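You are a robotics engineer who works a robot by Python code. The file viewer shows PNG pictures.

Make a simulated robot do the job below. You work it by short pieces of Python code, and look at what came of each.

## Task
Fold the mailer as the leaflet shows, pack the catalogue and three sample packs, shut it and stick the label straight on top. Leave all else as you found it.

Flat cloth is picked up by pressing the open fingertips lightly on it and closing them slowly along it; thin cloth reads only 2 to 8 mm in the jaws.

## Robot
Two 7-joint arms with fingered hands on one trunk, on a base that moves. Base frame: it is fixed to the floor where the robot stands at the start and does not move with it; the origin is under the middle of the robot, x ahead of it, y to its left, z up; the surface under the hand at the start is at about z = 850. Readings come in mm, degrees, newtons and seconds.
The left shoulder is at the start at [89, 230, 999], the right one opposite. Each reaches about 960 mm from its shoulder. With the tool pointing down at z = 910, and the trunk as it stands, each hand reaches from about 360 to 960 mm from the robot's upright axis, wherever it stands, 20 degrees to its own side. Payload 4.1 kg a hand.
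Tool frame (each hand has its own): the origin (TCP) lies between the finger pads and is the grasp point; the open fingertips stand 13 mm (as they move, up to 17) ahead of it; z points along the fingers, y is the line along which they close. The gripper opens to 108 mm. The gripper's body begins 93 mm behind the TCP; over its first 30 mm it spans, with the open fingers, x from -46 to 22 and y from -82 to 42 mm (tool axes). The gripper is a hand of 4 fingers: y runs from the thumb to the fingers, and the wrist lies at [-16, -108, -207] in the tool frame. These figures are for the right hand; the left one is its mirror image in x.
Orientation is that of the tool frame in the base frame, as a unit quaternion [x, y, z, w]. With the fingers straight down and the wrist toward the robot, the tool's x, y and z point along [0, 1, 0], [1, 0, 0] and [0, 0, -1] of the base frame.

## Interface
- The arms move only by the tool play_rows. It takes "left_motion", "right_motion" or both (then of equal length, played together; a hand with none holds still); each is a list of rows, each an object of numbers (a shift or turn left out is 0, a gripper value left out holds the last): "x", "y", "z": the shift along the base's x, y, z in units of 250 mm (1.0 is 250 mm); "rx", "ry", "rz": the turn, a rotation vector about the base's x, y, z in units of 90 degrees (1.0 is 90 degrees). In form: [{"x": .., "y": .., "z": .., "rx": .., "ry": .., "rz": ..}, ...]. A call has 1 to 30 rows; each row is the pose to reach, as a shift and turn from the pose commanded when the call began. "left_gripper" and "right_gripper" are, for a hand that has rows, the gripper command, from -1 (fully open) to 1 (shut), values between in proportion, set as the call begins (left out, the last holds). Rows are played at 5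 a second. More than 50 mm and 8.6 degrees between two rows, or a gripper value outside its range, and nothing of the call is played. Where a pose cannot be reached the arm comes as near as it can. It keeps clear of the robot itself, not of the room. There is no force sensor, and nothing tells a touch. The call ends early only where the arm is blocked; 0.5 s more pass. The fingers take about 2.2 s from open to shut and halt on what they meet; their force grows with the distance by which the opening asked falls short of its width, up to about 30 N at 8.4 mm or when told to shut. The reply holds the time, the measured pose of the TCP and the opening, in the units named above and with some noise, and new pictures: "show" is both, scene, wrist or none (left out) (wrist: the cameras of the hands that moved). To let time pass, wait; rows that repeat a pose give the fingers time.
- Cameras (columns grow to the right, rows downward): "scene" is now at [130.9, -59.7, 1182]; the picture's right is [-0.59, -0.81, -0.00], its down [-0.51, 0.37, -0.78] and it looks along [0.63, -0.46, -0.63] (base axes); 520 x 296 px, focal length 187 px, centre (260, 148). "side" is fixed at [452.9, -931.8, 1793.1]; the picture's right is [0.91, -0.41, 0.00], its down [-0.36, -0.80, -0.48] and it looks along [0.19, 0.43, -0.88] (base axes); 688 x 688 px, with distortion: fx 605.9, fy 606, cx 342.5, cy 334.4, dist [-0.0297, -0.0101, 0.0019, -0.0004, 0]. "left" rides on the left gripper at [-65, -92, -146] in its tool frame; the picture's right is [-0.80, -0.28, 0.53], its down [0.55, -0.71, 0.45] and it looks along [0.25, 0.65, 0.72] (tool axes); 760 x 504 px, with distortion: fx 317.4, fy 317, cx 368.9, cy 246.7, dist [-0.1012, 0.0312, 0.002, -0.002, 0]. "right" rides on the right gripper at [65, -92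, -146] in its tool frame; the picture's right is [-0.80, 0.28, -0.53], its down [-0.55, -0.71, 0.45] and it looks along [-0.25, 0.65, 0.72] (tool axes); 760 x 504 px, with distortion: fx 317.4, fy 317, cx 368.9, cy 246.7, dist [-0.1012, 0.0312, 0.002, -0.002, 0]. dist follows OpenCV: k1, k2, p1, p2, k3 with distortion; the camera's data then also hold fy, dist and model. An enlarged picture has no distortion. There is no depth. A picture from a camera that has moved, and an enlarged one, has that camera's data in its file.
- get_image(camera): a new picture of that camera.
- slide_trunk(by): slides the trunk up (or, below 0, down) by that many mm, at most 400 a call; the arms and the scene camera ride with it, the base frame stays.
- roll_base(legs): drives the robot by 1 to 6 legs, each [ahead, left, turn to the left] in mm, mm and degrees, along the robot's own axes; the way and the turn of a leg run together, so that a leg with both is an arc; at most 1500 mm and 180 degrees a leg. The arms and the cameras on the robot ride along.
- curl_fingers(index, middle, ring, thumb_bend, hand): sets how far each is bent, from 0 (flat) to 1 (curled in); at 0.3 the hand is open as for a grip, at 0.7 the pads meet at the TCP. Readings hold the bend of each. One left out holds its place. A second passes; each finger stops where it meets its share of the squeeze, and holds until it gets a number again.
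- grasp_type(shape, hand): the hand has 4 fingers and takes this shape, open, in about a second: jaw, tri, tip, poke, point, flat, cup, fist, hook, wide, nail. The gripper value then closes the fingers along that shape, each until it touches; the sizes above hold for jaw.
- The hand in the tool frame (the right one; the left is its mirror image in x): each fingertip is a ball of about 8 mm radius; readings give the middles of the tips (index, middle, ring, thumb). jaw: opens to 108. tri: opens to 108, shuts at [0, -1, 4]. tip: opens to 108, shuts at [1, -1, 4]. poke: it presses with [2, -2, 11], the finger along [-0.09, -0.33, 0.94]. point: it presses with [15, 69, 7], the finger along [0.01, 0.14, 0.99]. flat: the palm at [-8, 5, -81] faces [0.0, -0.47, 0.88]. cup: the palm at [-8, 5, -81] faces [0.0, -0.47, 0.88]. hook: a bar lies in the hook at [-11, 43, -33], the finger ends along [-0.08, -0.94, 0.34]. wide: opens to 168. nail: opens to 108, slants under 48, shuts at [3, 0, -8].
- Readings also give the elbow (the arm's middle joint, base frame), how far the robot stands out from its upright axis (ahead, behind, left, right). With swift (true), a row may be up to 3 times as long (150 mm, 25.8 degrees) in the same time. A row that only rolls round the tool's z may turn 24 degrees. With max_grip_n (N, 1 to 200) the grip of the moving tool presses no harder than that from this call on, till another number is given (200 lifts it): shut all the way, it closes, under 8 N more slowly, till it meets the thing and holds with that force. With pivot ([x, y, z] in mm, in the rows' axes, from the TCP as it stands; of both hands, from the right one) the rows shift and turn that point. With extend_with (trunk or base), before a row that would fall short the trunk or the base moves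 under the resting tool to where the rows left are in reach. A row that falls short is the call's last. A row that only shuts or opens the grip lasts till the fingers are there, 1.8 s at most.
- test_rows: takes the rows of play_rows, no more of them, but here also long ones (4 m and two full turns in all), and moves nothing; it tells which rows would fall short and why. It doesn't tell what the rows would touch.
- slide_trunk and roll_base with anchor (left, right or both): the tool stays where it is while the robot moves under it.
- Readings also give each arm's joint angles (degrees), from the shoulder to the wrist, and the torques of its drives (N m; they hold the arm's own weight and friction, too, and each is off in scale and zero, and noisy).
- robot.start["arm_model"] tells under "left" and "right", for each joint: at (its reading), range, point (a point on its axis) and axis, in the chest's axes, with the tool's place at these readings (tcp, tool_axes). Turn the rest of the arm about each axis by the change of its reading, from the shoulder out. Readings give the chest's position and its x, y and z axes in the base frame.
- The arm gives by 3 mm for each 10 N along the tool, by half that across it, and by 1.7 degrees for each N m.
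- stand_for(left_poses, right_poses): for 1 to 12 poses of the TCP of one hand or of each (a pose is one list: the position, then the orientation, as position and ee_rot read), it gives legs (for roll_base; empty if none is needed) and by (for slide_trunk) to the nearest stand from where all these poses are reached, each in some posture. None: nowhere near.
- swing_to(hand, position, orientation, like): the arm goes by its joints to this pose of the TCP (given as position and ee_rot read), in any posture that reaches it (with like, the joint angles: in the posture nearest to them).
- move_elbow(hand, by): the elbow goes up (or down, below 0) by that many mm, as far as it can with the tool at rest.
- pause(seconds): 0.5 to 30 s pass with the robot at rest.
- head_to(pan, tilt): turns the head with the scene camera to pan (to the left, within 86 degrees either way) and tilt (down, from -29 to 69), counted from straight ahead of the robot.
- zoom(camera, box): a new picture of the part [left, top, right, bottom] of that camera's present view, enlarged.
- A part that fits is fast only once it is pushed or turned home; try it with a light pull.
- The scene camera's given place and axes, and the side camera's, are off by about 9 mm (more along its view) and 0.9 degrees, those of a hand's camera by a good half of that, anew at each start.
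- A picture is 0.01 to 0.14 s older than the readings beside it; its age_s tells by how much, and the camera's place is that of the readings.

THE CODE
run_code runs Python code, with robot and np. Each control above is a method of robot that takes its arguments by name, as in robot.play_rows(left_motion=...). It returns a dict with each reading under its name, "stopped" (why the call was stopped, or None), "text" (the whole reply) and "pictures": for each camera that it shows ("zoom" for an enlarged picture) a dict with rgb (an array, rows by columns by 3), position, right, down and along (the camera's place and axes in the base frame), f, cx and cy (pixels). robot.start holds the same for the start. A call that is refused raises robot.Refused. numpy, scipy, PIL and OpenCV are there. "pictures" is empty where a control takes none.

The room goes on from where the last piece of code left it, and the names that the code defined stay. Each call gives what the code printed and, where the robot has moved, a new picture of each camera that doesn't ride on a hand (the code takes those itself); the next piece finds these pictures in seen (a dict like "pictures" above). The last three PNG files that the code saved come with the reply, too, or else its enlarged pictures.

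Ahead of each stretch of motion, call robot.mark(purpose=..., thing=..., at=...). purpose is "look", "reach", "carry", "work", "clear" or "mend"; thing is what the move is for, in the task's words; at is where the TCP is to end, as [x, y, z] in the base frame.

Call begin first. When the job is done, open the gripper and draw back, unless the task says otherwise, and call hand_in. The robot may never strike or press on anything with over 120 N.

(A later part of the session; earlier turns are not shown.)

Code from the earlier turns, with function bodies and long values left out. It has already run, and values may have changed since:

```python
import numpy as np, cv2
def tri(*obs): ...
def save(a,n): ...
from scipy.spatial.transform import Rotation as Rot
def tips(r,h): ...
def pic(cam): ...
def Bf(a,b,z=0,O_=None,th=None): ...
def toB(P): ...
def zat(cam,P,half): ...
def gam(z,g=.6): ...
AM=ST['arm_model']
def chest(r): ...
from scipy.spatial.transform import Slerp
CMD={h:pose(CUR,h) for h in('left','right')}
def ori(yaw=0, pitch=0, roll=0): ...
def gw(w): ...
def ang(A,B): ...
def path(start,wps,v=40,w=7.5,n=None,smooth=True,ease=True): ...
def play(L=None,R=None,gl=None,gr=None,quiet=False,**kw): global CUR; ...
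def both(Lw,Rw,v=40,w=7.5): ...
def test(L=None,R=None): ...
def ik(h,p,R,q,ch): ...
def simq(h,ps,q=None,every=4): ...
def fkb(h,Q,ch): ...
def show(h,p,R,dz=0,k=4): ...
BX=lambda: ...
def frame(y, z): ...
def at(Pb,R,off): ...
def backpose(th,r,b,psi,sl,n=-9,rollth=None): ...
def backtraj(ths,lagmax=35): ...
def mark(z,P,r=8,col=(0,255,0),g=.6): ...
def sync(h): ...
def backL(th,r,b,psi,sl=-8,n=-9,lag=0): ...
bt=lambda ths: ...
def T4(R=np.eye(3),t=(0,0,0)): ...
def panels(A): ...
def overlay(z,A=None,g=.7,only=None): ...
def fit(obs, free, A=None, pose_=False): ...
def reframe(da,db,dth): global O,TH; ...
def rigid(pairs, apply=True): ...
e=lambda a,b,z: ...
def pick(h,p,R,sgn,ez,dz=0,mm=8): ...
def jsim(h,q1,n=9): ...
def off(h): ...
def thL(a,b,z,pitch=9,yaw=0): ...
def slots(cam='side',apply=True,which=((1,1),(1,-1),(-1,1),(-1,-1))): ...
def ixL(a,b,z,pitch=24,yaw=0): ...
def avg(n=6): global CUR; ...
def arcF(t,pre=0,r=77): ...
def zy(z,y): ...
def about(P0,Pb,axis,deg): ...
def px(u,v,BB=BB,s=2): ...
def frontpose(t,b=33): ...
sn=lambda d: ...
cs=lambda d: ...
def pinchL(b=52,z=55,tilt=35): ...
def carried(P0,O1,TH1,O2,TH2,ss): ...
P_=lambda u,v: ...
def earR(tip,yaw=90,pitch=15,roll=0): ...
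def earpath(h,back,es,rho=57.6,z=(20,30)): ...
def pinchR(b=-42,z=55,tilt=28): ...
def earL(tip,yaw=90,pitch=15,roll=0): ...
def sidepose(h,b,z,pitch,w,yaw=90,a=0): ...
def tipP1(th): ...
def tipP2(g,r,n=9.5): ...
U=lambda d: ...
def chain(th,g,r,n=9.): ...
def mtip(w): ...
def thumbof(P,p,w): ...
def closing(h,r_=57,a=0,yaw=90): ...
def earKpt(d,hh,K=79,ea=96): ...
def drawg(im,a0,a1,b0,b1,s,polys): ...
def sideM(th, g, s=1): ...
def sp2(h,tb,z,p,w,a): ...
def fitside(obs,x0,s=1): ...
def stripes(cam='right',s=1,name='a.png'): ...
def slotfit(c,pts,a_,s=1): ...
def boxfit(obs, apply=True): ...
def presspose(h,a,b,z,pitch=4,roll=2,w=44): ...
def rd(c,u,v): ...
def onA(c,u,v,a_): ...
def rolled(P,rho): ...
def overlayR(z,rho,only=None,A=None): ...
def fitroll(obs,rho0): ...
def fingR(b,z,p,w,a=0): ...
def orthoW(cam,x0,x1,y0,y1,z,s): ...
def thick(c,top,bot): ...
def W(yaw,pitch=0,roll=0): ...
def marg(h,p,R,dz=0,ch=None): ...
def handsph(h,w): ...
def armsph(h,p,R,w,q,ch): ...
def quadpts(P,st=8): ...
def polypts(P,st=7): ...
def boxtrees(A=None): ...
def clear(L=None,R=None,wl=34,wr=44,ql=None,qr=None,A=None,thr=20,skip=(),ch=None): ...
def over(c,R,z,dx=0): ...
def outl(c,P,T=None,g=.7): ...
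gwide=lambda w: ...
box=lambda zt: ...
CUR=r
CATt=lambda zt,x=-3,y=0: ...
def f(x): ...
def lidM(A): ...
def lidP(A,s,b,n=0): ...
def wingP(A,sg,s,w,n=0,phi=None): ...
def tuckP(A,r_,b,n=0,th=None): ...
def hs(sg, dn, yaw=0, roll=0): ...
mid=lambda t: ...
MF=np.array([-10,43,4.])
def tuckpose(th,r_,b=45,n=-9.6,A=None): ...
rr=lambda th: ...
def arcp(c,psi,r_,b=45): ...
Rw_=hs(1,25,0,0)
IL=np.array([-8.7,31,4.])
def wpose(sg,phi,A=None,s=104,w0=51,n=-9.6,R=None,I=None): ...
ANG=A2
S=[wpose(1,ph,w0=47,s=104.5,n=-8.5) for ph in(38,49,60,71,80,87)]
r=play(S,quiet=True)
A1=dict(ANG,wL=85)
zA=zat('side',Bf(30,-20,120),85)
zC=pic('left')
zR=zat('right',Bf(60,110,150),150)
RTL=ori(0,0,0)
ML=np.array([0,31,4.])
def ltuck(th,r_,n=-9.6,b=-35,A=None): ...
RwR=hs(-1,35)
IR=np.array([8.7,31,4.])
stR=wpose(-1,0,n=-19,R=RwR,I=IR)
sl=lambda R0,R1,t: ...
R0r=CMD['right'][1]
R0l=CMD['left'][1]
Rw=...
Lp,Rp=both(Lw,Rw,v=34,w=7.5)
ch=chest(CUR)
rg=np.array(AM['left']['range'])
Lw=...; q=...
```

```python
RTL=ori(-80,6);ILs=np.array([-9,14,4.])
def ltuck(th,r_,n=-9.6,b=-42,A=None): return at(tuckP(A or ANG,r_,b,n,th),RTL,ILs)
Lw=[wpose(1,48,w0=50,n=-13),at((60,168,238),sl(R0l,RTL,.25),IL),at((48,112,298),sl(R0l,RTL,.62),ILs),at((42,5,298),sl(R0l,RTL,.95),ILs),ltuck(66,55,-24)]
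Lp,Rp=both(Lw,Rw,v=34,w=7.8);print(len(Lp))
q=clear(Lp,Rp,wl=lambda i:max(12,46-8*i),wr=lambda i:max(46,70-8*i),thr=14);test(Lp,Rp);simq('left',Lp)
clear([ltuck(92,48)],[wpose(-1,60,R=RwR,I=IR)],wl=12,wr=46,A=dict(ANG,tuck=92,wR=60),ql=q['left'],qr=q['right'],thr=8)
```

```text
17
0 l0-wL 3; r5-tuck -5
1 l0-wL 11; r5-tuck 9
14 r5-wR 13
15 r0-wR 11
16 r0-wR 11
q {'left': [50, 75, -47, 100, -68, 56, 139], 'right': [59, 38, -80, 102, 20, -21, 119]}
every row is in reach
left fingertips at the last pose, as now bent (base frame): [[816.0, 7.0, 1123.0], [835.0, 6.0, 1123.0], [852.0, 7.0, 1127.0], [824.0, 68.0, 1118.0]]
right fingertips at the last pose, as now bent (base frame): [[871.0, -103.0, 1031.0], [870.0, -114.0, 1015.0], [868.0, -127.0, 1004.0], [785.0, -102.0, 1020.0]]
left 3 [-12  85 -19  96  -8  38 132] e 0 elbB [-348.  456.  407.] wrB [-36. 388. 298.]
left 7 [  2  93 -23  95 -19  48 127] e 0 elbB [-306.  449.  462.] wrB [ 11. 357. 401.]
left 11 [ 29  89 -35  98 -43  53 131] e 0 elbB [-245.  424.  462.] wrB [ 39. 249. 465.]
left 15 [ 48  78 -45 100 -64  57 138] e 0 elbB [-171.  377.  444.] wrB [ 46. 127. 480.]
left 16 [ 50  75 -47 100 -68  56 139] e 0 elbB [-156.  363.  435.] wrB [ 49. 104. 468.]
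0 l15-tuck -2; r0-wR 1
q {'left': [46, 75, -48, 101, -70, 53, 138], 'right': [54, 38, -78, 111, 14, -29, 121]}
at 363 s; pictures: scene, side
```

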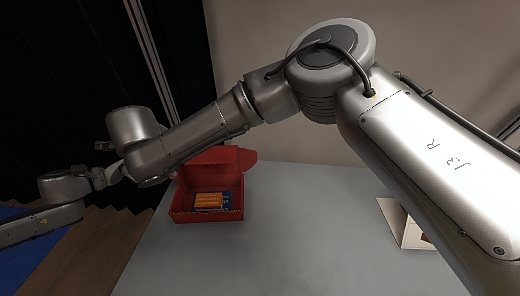

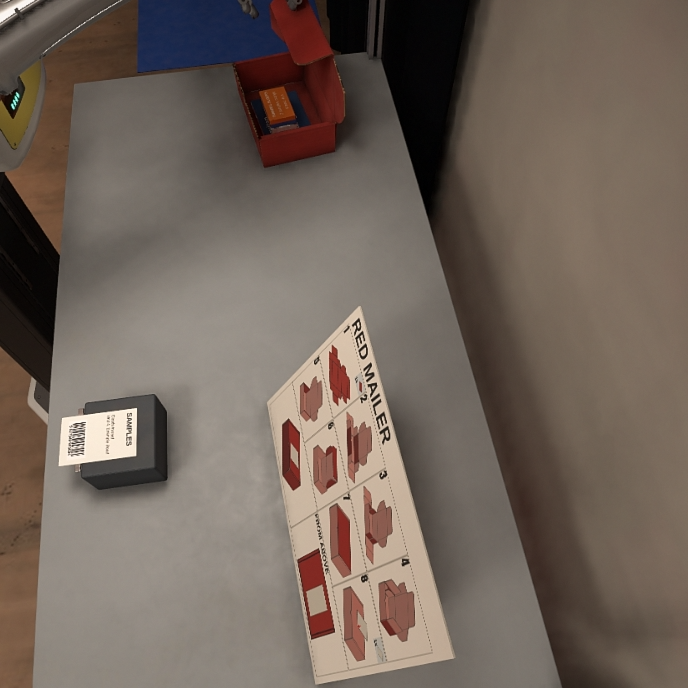

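```python
RTL=ori(-80,3)
Lw=[wpose(1,48,w0=50,n=-13),at((60,168,238),sl(R0l,RTL,.25),IL),at((48,112,298),sl(R0l,RTL,.62),ILs),at((42,5,298),sl(R0l,RTL,.95),ILs),ltuck(66,55,-22)]
Lp=path(CMD['left'],Lw,v=34,w=7.8);Rp=[CMD['right']]*2+path(CMD['right'],Rw,n=len(Lp)-2)
clear(Lp,Rp,wl=lambda i:max(14,46-8*i),wr=lambda i:max(46,70-8*i),thr=0)
robot.mark(purpose='reach',thing='mailer lid right wing and tuck flap',at=stR[0].tolist())
r=play(Lp,Rp,gl=gw(14),gr=gwide(46));print(toB(tips(r,'left')),toB(tips(r,'right')))
zA=zat('side',Bf(30,-20,120),85);save(overlay(zA,only=['lid','tuck','wR','wL','oR','oL']),'a.png')
zB=zat('scene',Bf(40,0,160),75);save(overlay(zB,only=['lid','tuck','wL','wR','F']),'b.png')
zR=pic('right');save(overlay(zR,only=['lid','tuck','wL','wR','oR']),'c.png')
```

```text
0 r6-tuck -8
1 r6-tuck -8
2 r5-tuck -5
q {'left': [52, 75, -48, 100, -71, 59, 142], 'right': [59, 38, -80, 102, 20, -20, 119]}
t 366.9 stopped None
left [822.1, 36.4, 1122.8] B [ 53.4  -26.63 272.8 ] w 13.7 jaw q [51.0, 75.8, -46.5, 100.6, -69.7, 59.0, 141.4] elb [656.7, 442.3, 1293.6]
right [824.7, -105.9, 1025.9] B [  71.73 -167.77  175.9 ] w 45.1 wide q [58.5, 37.7, -79.2, 103.5, 19.6, -23.3, 118.0] elb [456.9, -515.3, 1166.6]
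left joints allow a turn about the tool's z of: [320.0, -20.0]|right joints allow a turn about the tool's z of: [170.0, -140.0]
left err [-0.8  -0.17 -0.09] 0.2
right err [-3.06  1.5  -0.38] 0.3
[[ 47.41 -42.78 269.95]
 [ 65.7  -40.53 268.67]
 [ 82.66 -36.47 273.5 ]
 [ 50.39 -10.79 268.79]] [[ 102.38 -159.56  181.85]
 [ 102.61 -170.36  165.6 ]
 [ 103.53 -183.55  152.75]
 [  40.43 -167.36  171.6 ]]
at 367 s; pictures: scene, side, a.png, b.png, c.png
```

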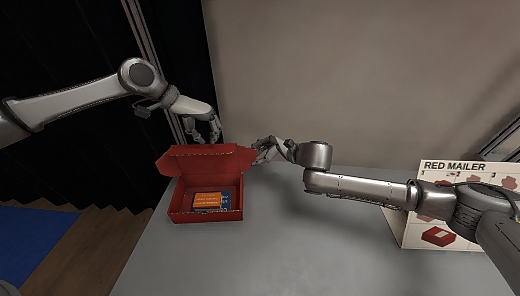

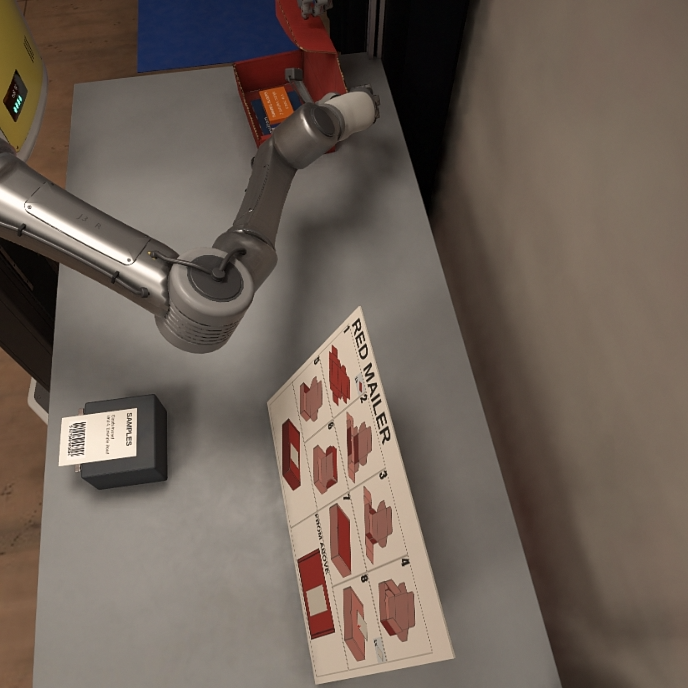

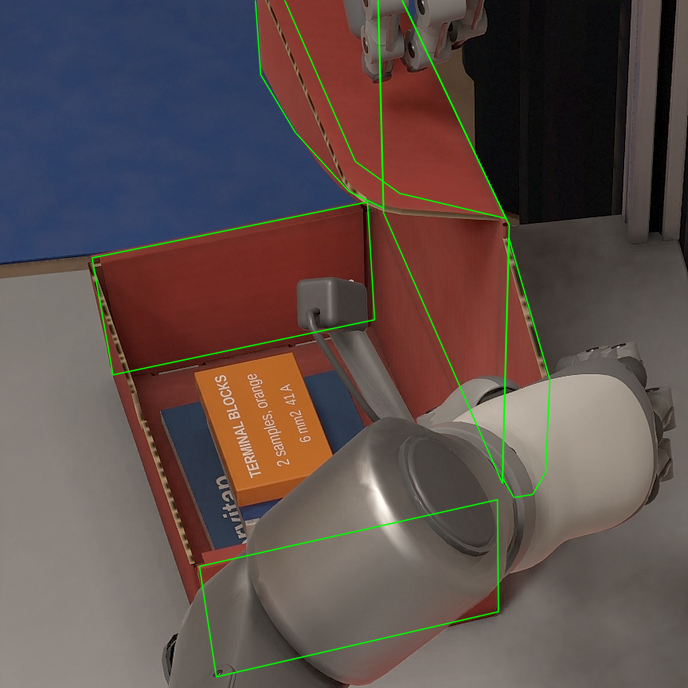

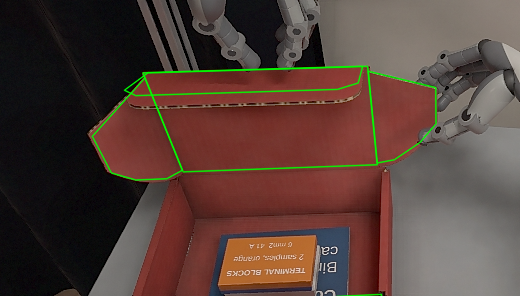

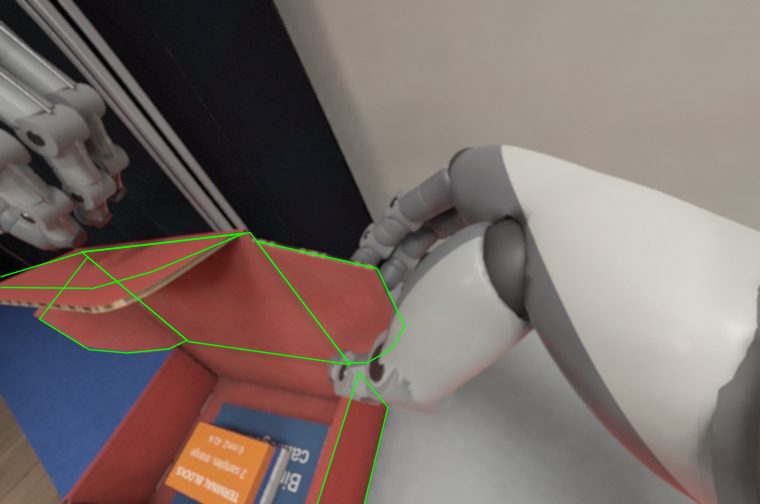

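```python
pl0=CMD['left'][0];Ld=[(pl0+[0,0,d],RTL) for d in(-14,-24,-31,-36.5)]
robot.mark(purpose='work',thing='mailer lid right wing',at=wpose(-1,85,R=RwR,I=IR)[0].tolist())
oR=np.array(off('right'))
wr_=lambda ph,**k:(lambda P:(P[0]-oR*.5,P[1]))(wpose(-1,ph,R=RwR,I=IR,**k))
r=play(Ld,[CMD['right']]*3+[wr_(0,n=-12)],quiet=True);print(toB(tips(r,'left')),toB(tips(r,'right')))
zB=zat('scene',Bf(40,0,160),75);save(overlay(zB,dict(ANG,tuck=94),only=['lid','tuck','wL','wR','F']),'c.png')
S=[wr_(ph,w0=53) for ph in(8,18,29,40)]
r=play(None,S,quiet=True);print(toB(tips(r,'left')),toB(tips(r,'right')))
A1=dict(ANG,wR=35,tuck=94)
zA=zat('side',Bf(30,-20,120),85);save(overlay(zA,A1,only=['lid','tuck','wR','wL','oR','oL']),'a.png')
zB=zat('scene',Bf(20,0,120),80);save(overlay(zB,A1,only=['lid','tuck','wL','wR','F']),'b.png')
```

```text
left err [ 0.31 -1.05  3.51] 0.2
right err [-1.29  1.03 -1.35] 0.3
[[ 48.5  -43.66 237.08]
 [ 67.09 -40.23 236.71]
 [ 83.74 -37.41 240.76]
 [ 51.54 -11.68 235.82]] [[  98.69 -160.77  181.25]
 [  98.92 -171.58  165.  ]
 [  99.84 -184.77  152.15]
 [  36.74 -168.58  171.  ]]
right err [-0.23 -0.7   0.23] 0.7
[[ 48.21 -43.69 236.63]
 [ 66.8  -40.26 236.31]
 [ 83.44 -37.44 240.39]
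 [ 51.37 -12.99 235.82]] [[  66.48 -154.09  182.18]
 [  64.84 -165.    167.5 ]
 [  65.68 -178.2   154.64]
 [   2.68 -161.61  173.51]]
at 369 s; pictures: scene, side, c.png, a.png, b.png
```

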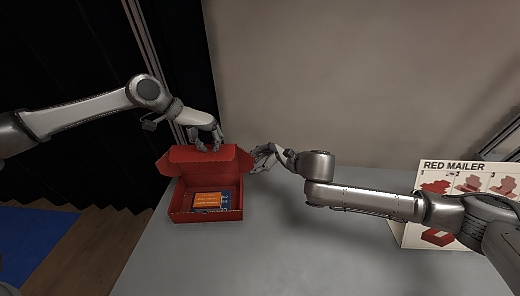

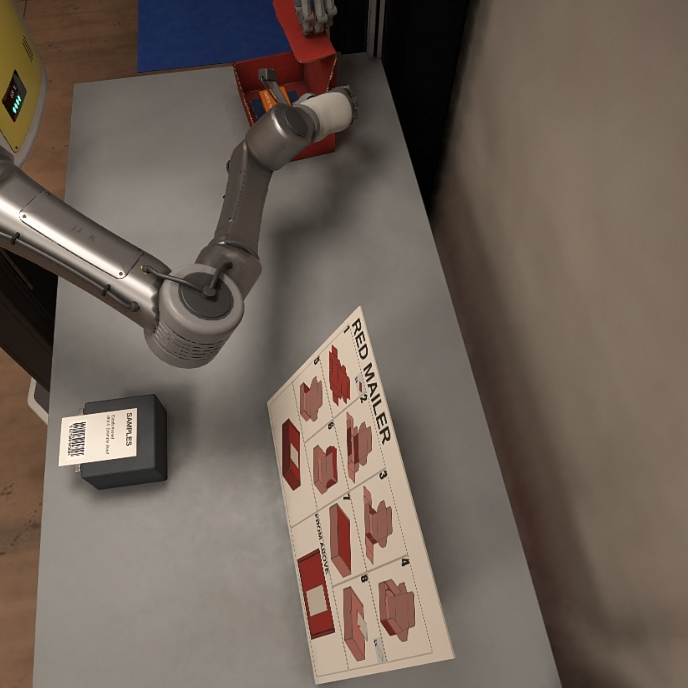

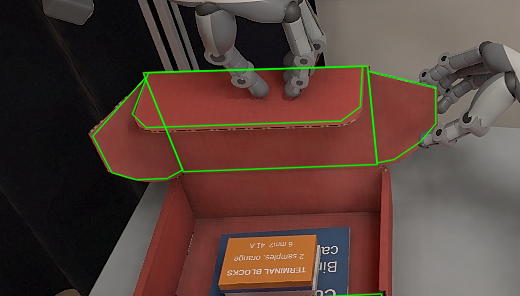

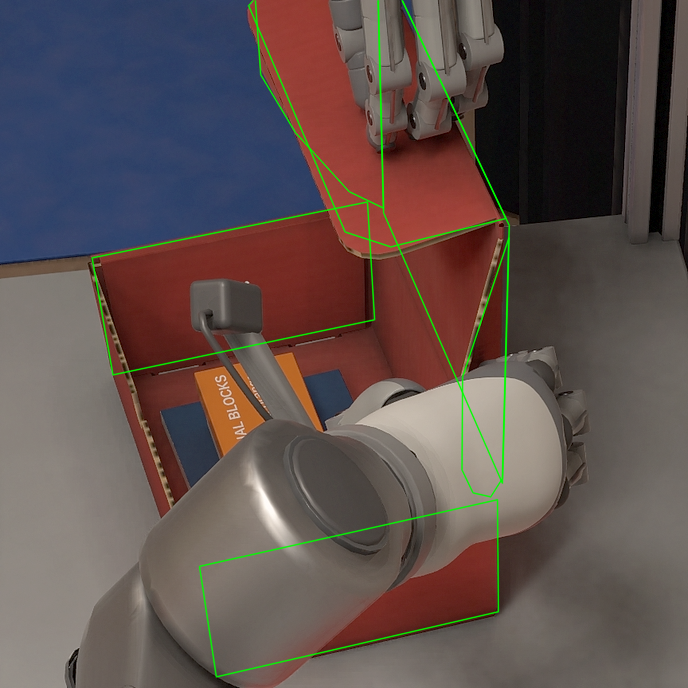

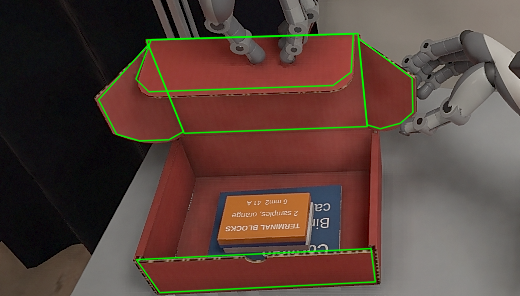

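```python
S=[wr_(ph,w0=53) for ph in(52,64,75,85)]
r=play(None,S,quiet=True);print(toB(tips(r,'right')))
A1=dict(ANG,wR=82,tuck=94)
zB=zat('scene',Bf(20,0,120),80);save(overlay(zB,A1,only=['lid','tuck','wL','wR','F']),'c.png')
R0l=CMD['left'][1]
Lw=[(CMD['left'][0]+e(2,3,42),R0l),at((52,80,292),sl(R0l,Rw_,.25),ILs),at((64,170,262),sl(R0l,Rw_,.7),IL),at((62,160,205),Rw_,IL),wpose(1,53,w0=52,n=-15)]
Lp=[CMD['left']]*2+path(CMD['left'],Lw,v=34,w=8);Rp=[wr_(ph,w0=53) for ph in(76,66,60)]
ANG.update(tuck=76,wR=57,wL=53)
clear(Lp,Rp,wl=lambda i:min(46,14+8*i),wr=46,thr=10);test(Lp,Rp);simq('left',Lp)
```

```text
right err [ 0.47 -0.17  0.18] 0.7
[[  47.38 -123.8   183.3 ]
 [  48.54 -135.12  167.9 ]
 [  49.37 -148.32  155.04]
 [ -13.62 -131.73  173.91]]
0 l10-lid 2; l15-tuck -7; r0-wR -4
1 l10-lid 2; l15-tuck -8; r0-wR -4
2 r0-wR 0
3 r0-wR 0
4 r0-wR 0
5 r0-wR 0
6 r0-wR 0
7 r0-wR 0
8 r0-wR 0
9 r0-wR 0
10 r0-wR 0
11 r0-wR 0
12 r0-wR 0
13 r0-wR 0
14 r0-wR 0
15 r0-wR 0
16 r0-wR 0
17 r0-wR 0
18 l0-wL 6; r0-wR 0
q {'left': [-16, 80, -20, 102, -1, 27, 134], 'right': [54, 38, -78, 111, 14, -30, 120]}
every row is in reach
left fingertips at the last pose, as now bent (base frame): [[831.0, 213.0, 1032.0], [832.0, 221.0, 1015.0], [835.0, 231.0, 1002.0], [803.0, 222.0, 1025.0]]
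right fingertips at the last pose, as now bent (base frame): [[808.0, -77.0, 1032.0], [809.0, -88.0, 1017.0], [808.0, -101.0, 1004.0], [748.0, -77.0, 1023.0]]
left 3 [ 51  76 -46  99 -69  60 141] e 0 elbB [-154.  357.  439.] wrB [ 52. 100. 479.]
left 7 [ 29  89 -35  95 -43  56 131] e 0 elbB [-245.  420.  459.] wrB [ 48. 259. 461.]
left 11 [  0  94 -23  92 -16  49 126] e 0 elbB [-311.  446.  465.] wrB [ 10. 376. 392.]
left 15 [-15  88 -17  98  -2  36 133] e 0 elbB [-351.  455.  427.] wrB [-41. 386. 311.]
left 18 [-16  80 -20 102  -1  27 134] e 0 elbB [-367.  450.  374.] wrB [-68. 358. 249.]
at 371 s; pictures: scene, side, c.png
```

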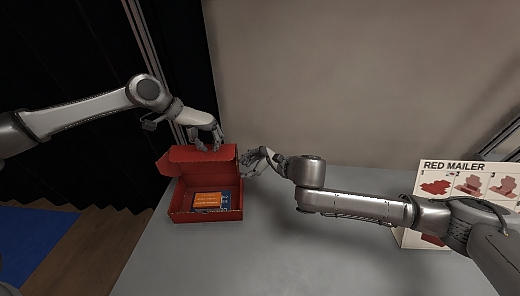

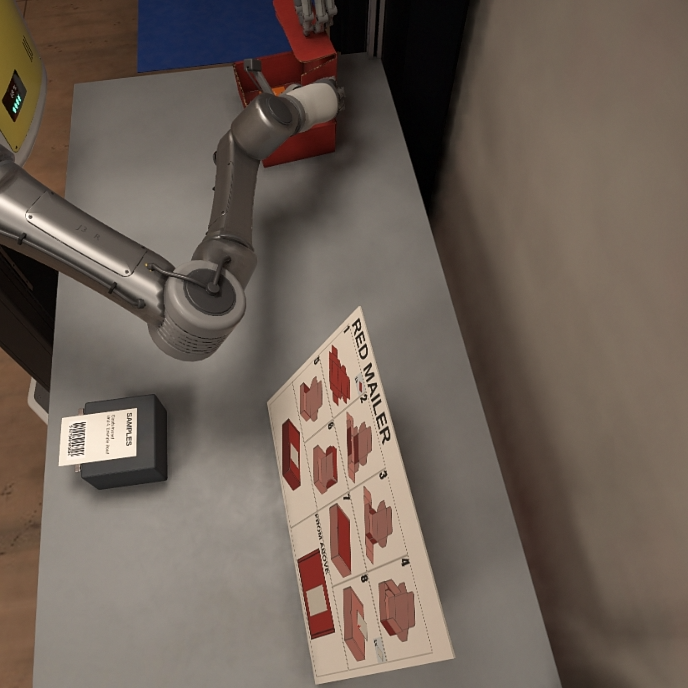

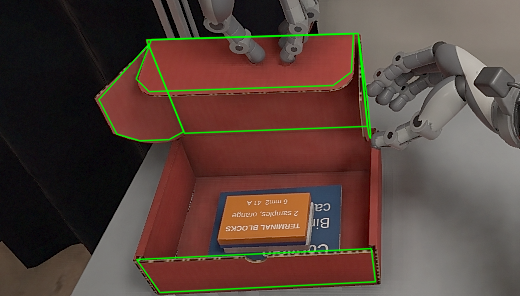

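```python
robot.mark(purpose='reach',thing='mailer lid left wing',at=Lp[-1][0].tolist())
r=play(Lp,Rp,gl=gw(46));print(toB(tips(r,'left')),toB(tips(r,'right')))
zA=zat('side',Bf(30,-20,120),85);save(overlay(zA,only=['lid','tuck','wR','wL','oR','oL']),'a.png')
zB=zat('scene',Bf(20,0,120),80);save(overlay(zB,only=['lid','tuck','wL','wR','F']),'b.png')
zL=pic('left');save(overlay(zL,only=['lid','tuck','wL','wR','oL','oR']),'c.png')
```

```text
t 375.1 stopped None
left [817.5, 222.1, 1026.4] B [ 28.27 157.42 176.4 ] w 48.6 jaw q [-16.6, 78.7, -18.1, 101.8, -2.5, 27.3, 135.6] elb [452.1, 555.4, 1225.3]
right [778.0, -81.5, 1027.0] B [  22.62 -148.69  177.  ] w 46.2 wide q [53.8, 37.6, -77.6, 111.7, 13.8, -30.8, 120.0] elb [439.4, -514.7, 1144.9]
left joints allow a turn about the tool's z of: [120.0, -30.0]|right joints allow a turn about the tool's z of: [160.0, -360.0]
left err [-1.4  -0.43  0.29] 0.2
right err [-0.88  0.96 -0.85] 0.5
[[ 58.24 148.48 181.12]
 [ 59.24 156.33 166.26]
 [ 59.78 166.63 151.65]
 [ -3.18 157.51 172.39]] [[  53.39 -140.26  181.23]
 [  53.47 -151.36  166.66]
 [  54.35 -164.55  153.81]
 [  -8.69 -148.2   172.74]]
at 375 s; pictures: scene, side, a.png, b.png, c.png
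```

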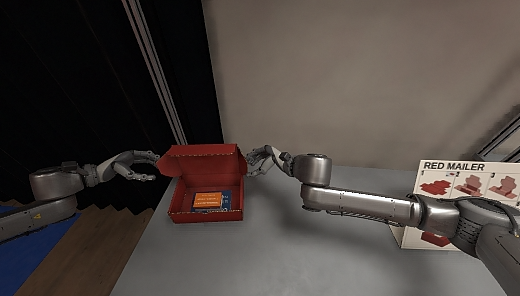

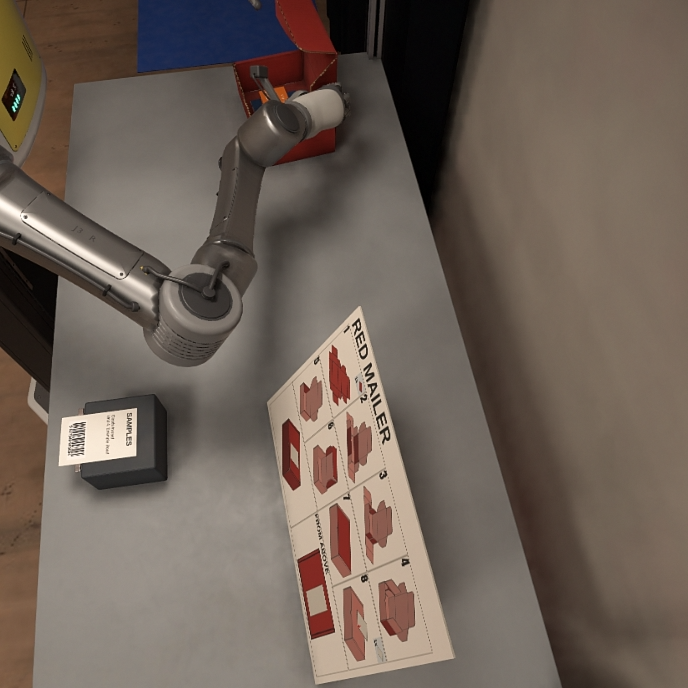

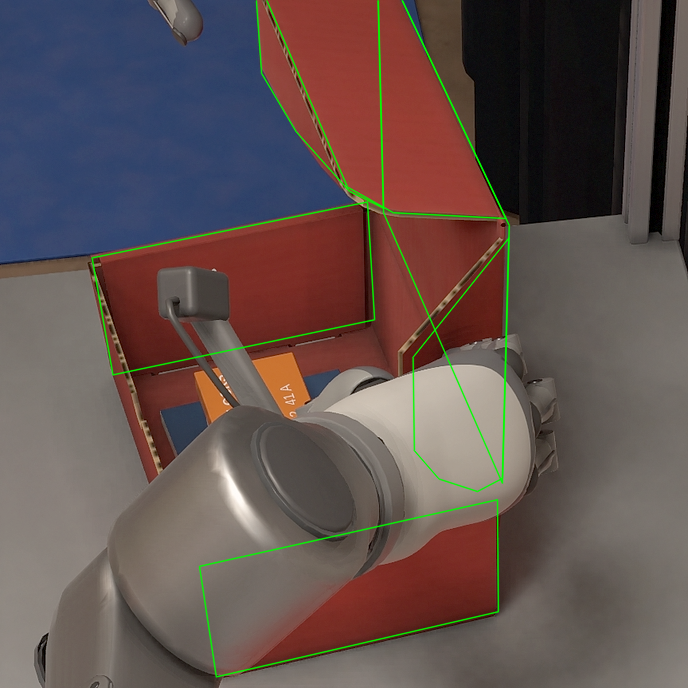

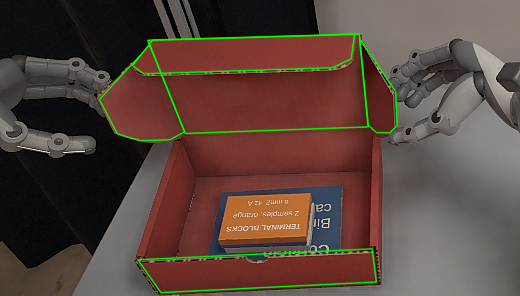

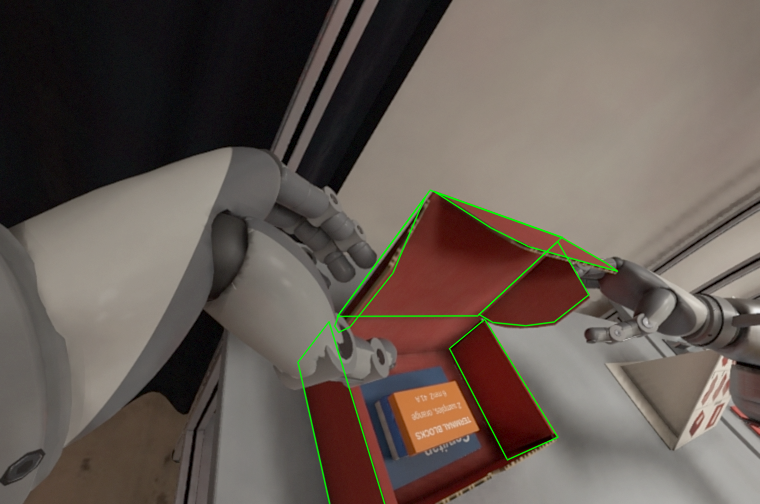

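```python
oL=np.array(off('left'));oR=np.array(off('right'))
def pair(phiL,phiR,A,n=-8.7,dz=0):
    L_=wpose(1,phiL,A=A,w0=52,n=n);R_=wpose(-1,phiR,A=A,w0=53,n=n,R=RwR,I=IR)
    return (L_[0]-oL*.5+[0,0,dz],L_[1]),(R_[0]-oR*.5+[0,0,dz],R_[1])
P=[pair(a_,b_,ANG) for a_,b_ in((57,62),(67,70),(77,79),(86,87),(91,91))]
def AL(lo,K=86): return dict(ANG,K=K,lid=180-lo-K,wL=92,wR=92)
P+=[pair(92,92,AL(lo,K),dz=dz) for lo,K,dz in((89,84.8,-1),(83,85.2,-1.5),(75,85.6,-1.5),(67,86,-1.5))]
robot.mark(purpose='work',thing='mailer lid and wings',at=pair(92,92,AL(40))[1][0].tolist())
r=play([p[0] for p in P[:5]],[p[1] for p in P[:5]],quiet=True);print(toB(tips(r,'left'))[0],toB(tips(r,'right'))[0])
A1=dict(ANG,wL=91,wR=91)
zB=zat('scene',Bf(20,0,120),70);save(overlay(zB,A1,only=['lid','tuck','wL','wR','F']),'a.png')
zL=zat('left',Bf(50,110,110),170);save(gam(zL,.6),'b.png')
zR=zat('right',Bf(50,-110,110),170);save(gam(zR,.6),'c.png')
```

```text
left err [-0.1   0.98 -1.  ] 0.4
right err [-1.31  0.29  0.74] 0.5
[ 46.9  118.46 180.54] [  46.09 -119.1   183.32]
at 377 s; pictures: scene, side, a.png, b.png, c.png
```

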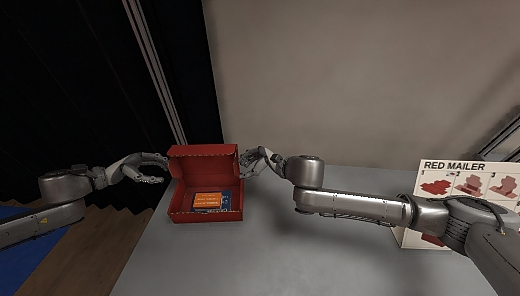

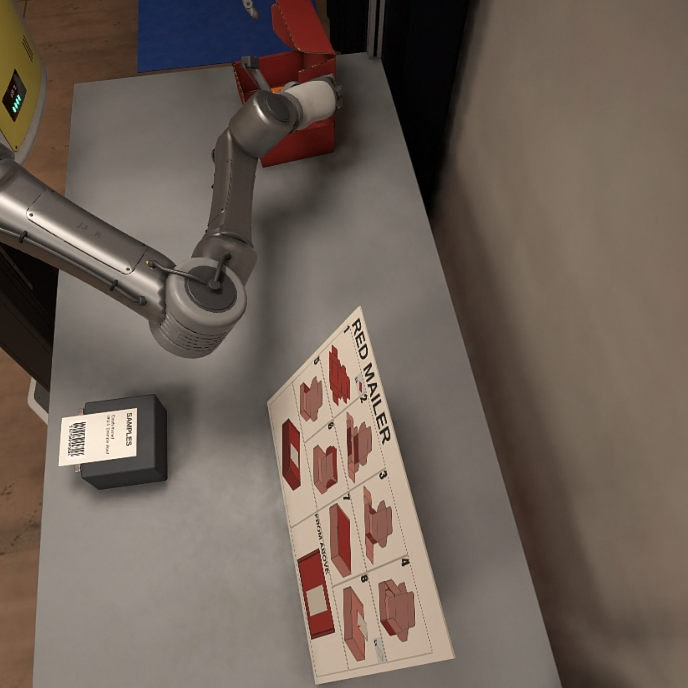

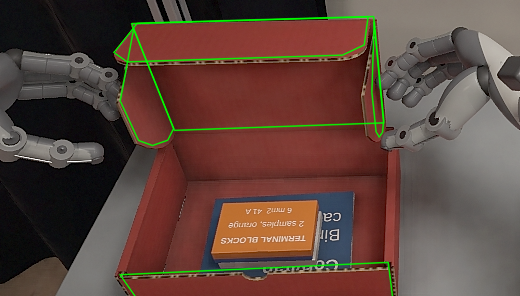

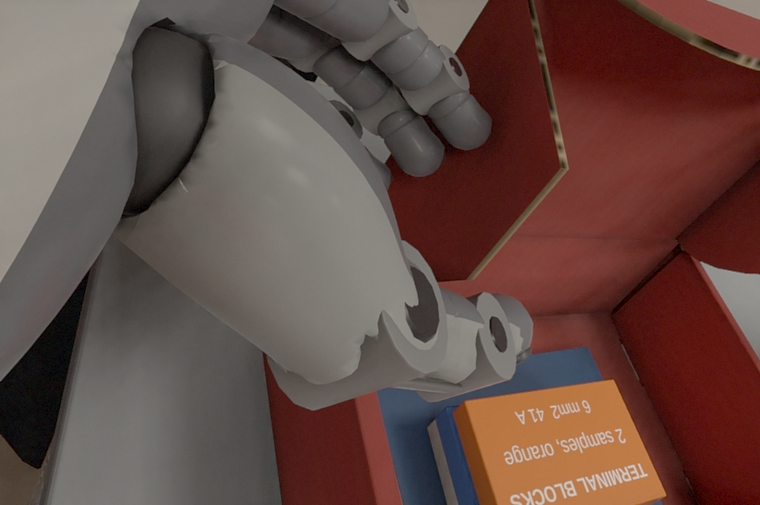

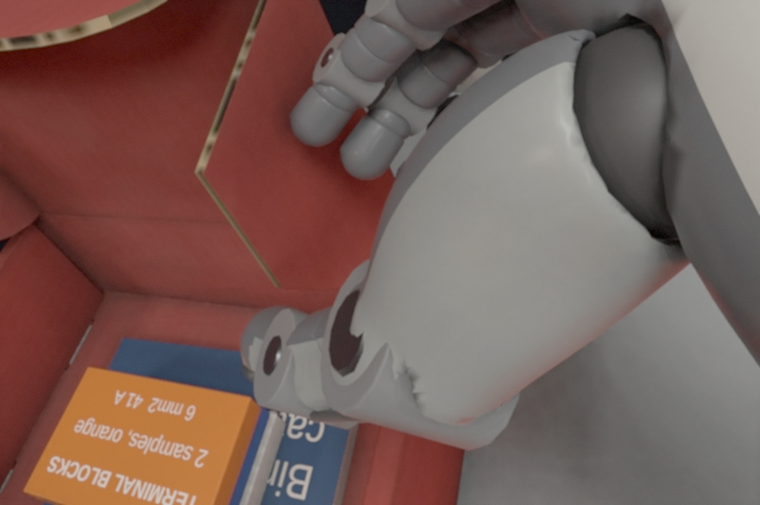

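```python
zB2=zat('scene',Bf(20,105,120),28);save(overlay(zB2,A1,only=['wL','iL']),'a.png')
zB3=zat('scene',Bf(20,-105,120),28);save(overlay(zB3,A1,only=['wR','iR']),'b.png')
for ob in(((zL,470,279),(zB,118,101)),((zR,277,285),(zB,363,97))):
    X,res=tri(*ob);print(np.round(toB(X),1),res)
print(wingP(A1,1,65,68),wingP(A1,-1,65,68))
zA=zat('side',Bf(30,-20,120),85);save(overlay(zA,A1,only=['lid','tuck','wR','wL','iR','iL']),'c.png')
```

```text
[ 17.  120.8 173.9] [17.4, 17.4]
[   9.1 -108.2  180.9] [16.1, 16.1]
[ 17.82 108.81 144.4 ] [  17.82 -108.81  144.4 ]
at 377 s; pictures: a.png, b.png, c.png
```

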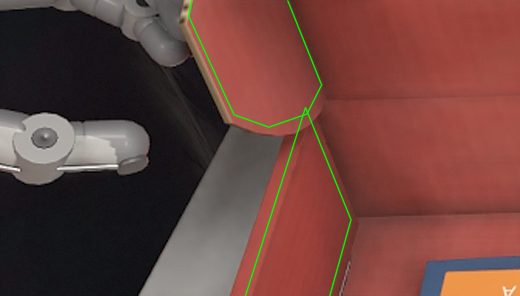

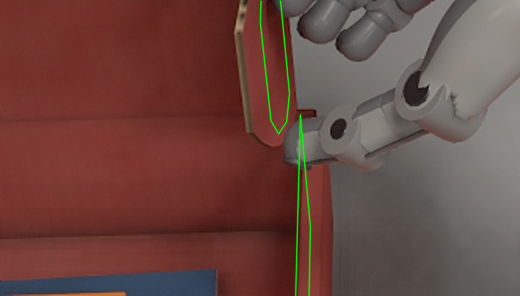

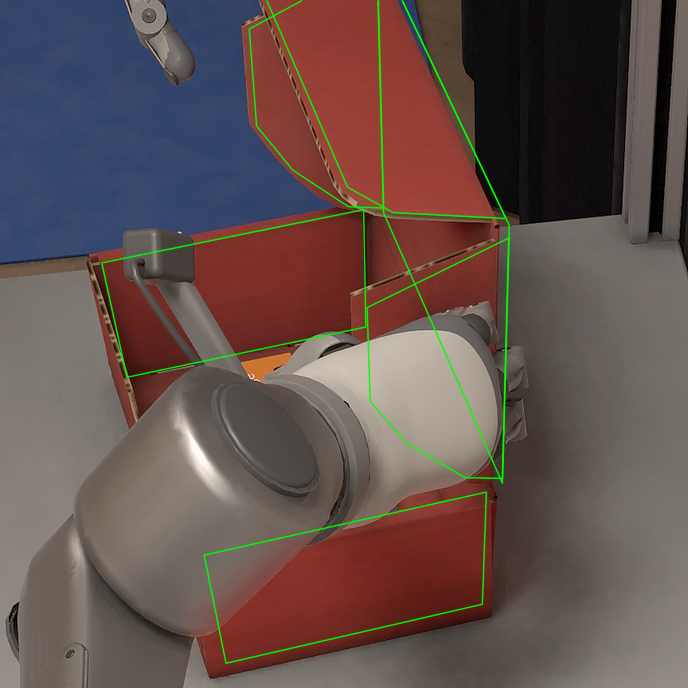

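```python
boxfit([(zA,(-78,-122.5,0),213,677),(zA,(78,-122.5,0),494,615),(zA,(-79,119,78),89,262)])
A2,_=fit([(zB2,'wL',3,228,124),(zB2,'lid',1,325,98),(zB3,'wR',3,248,138),(zB3,'wR',4,238,35),(zB3,'lid',0,298,117),(zA,'wR',4,352,293),(zA,'wL',4,243,23),(zA,'wL',3,250,124),(zA,'lid',3,497,223)],['K','lid','wL','wR'],A1)
print(toB(tips(CUR,'left'))[0],toB(tips(CUR,'right'))[0],wingP(A2,1,65,68),wingP(A2,-1,65,68))
save(overlay(zB2,A2,only=['wL','iL']),'a.png');save(overlay(zB3,A2,only=['wR','iR']),'b.png')
```

```text
fit [-1.52  0.62 -0.21] [-0.1  1.2  0.5 -0.  -0.4 -1.4]
{'K': 88.5, 'lid': -1.0, 'wL': 91.2, 'wR': 97.3} res mm [-0.3 -0.2 -2.9  1.1  0.1 -2.9 -0.6 -1.7 -4.2 -2.7  0.1  1.2 -1.6  2.  -2.2  0.3  0.7  1.4]
[ 47.99 118.02 180.54] [  48.05 -119.54  183.32] [ 13.6  108.63 145.84] [  14.13 -101.4   145.82]
at 377 s; pictures: a.png, b.png
```

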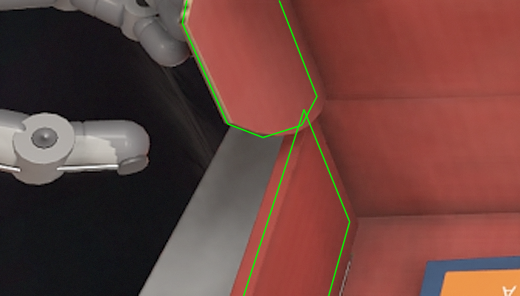

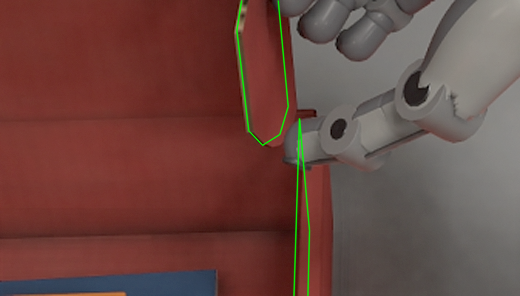

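```python
ANG=dict(A2,K=86.5,lid=1.0)
def carrylid(Pb,A0,A1_):
    return (lidM(A1_)@np.linalg.inv(lidM(A0))@np.r_[Pb,1])[:3]
cL0=toB(CMD['left'][0]+CMD['left'][1]@IL);cR0=toB(CMD['right'][0]+CMD['right'][1]@IR);RL0=CMD['left'][1];RR0=CMD['right'][1]
A0=dict(ANG)
def pairC(lo,K=87,dbl=-1.3,dbr=-2.2,dz=-1.0):
    A=AL(lo,K)
    return at(carrylid(cL0,A0,A)+[0,dbl,dz],RL0,IL),at(carrylid(cR0,A0,A)+[0,dbr,dz],RR0,IR)
P=[pairC(92,86.5,dz=0)]+[pairC(lo) for lo in(88,82,75,69,65)]
robot.mark(purpose='work',thing='mailer lid',at=pairC(40)[1][0].tolist())
r=play([p[0] for p in P],[p[1] for p in P],quiet=True);print(toB(tips(r,'left'))[0],toB(tips(r,'right'))[0])
A1=dict(AL(65,87),wL=92,wR=94)
zB=zat('scene',Bf(10,0,110),62);save(overlay(zB,A1,only=['lid','tuck','wL','wR','F']),'a.png')
zA=zat('side',Bf(10,-20,110),85);save(overlay(zA,A1,only=['lid','tuck','wR','wL','oR','oL']),'b.png')
zL=zat('left',Bf(30,110,100),170);zR=zat('right',Bf(30,-110,100),170);save(np.vstack([gam(zL,.6),gam(zR,.6)]),'c.png')
```

```text
left err [0.3  0.94 0.56] 0.2
right err [0.41 0.46 0.05] 0.5
[  3.07 117.92 155.34] [   1.98 -121.25  154.43]
at 378 s; pictures: scene, side, a.png, b.png, c.png
```

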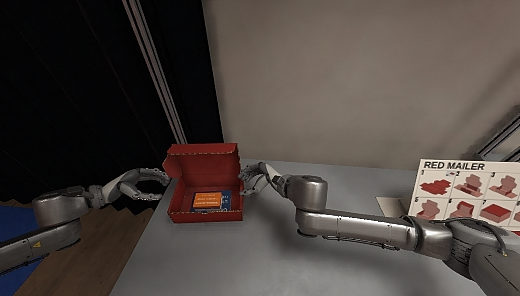

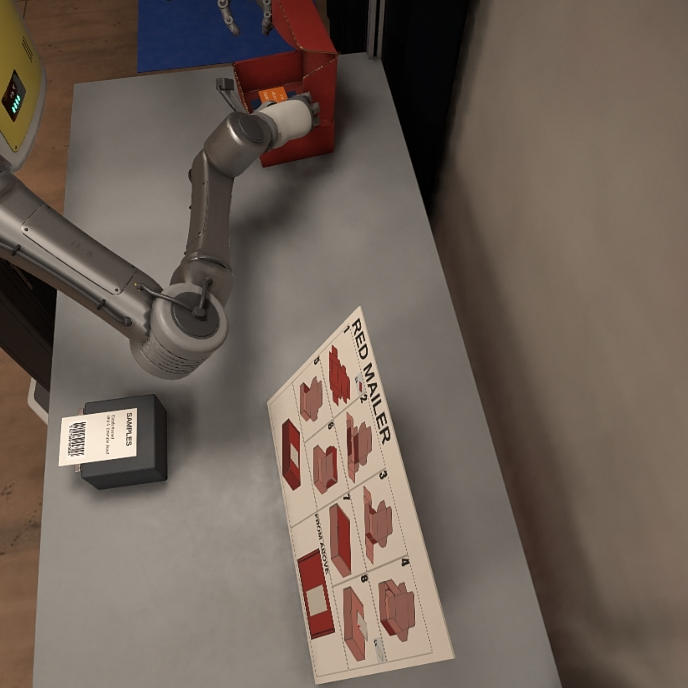

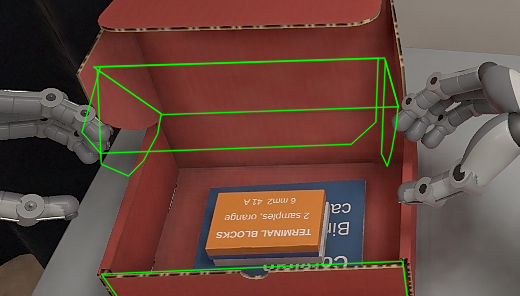

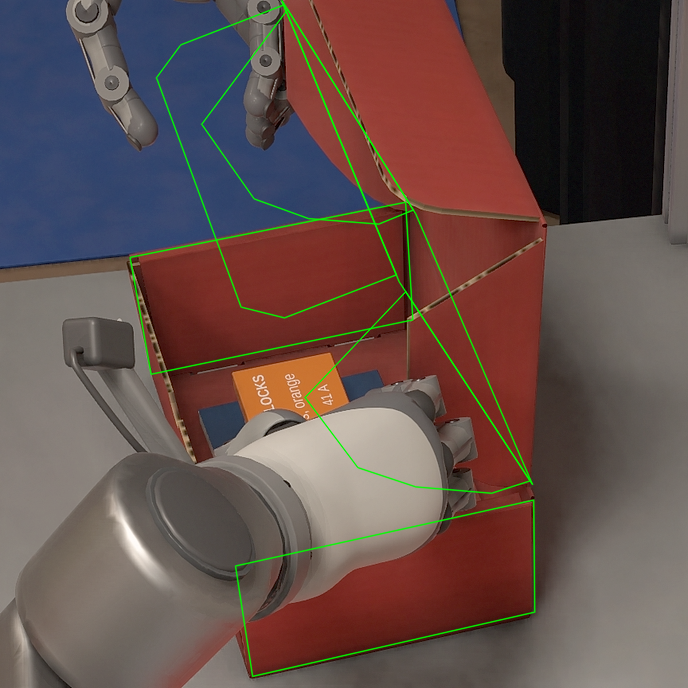

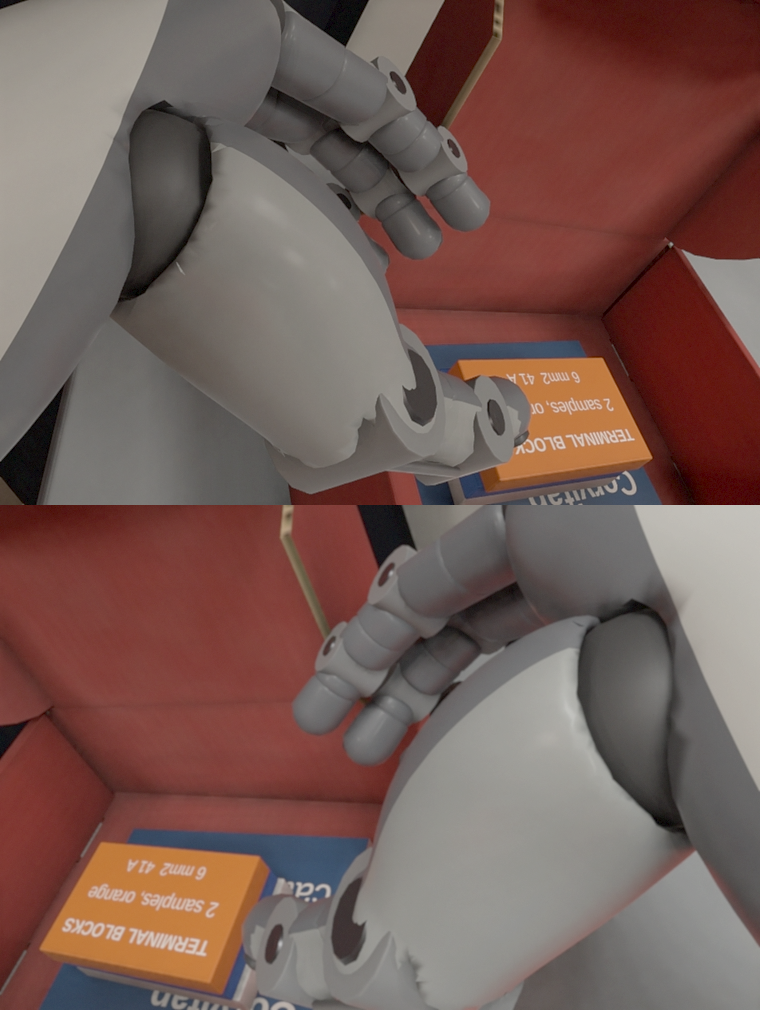

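```python
z1=zat('left',Bf(68,-112,86),40);z2=zat('right',Bf(68,112,86),40);save(np.vstack([gam(z1,.55),gam(z2,.55)]),'a.png')
z3=zat('scene',Bf(68,-112,86),16);z4=zat('scene',Bf(68,112,86),16);save(np.vstack([gam(z3,.55),gam(z4,.55)]),'b.png')
z5=zat('side',Bf(60,-112,86),22);z6=zat('side',Bf(60,112,86),22);save(np.hstack([gam(z5,.55),gam(z6,.55)]),'c.png')
print(toB(z3['position']),toB(z1['position']),toB(z2['position']),toB(z5['position']))
```

```text
[-397.33 -160.94  654.27] [-118.1   234.14  267.78] [-114.95 -207.52  281.82] [ -195.42 -1032.58   948.37]
at 378 s; pictures: a.png, b.png, c.png
```

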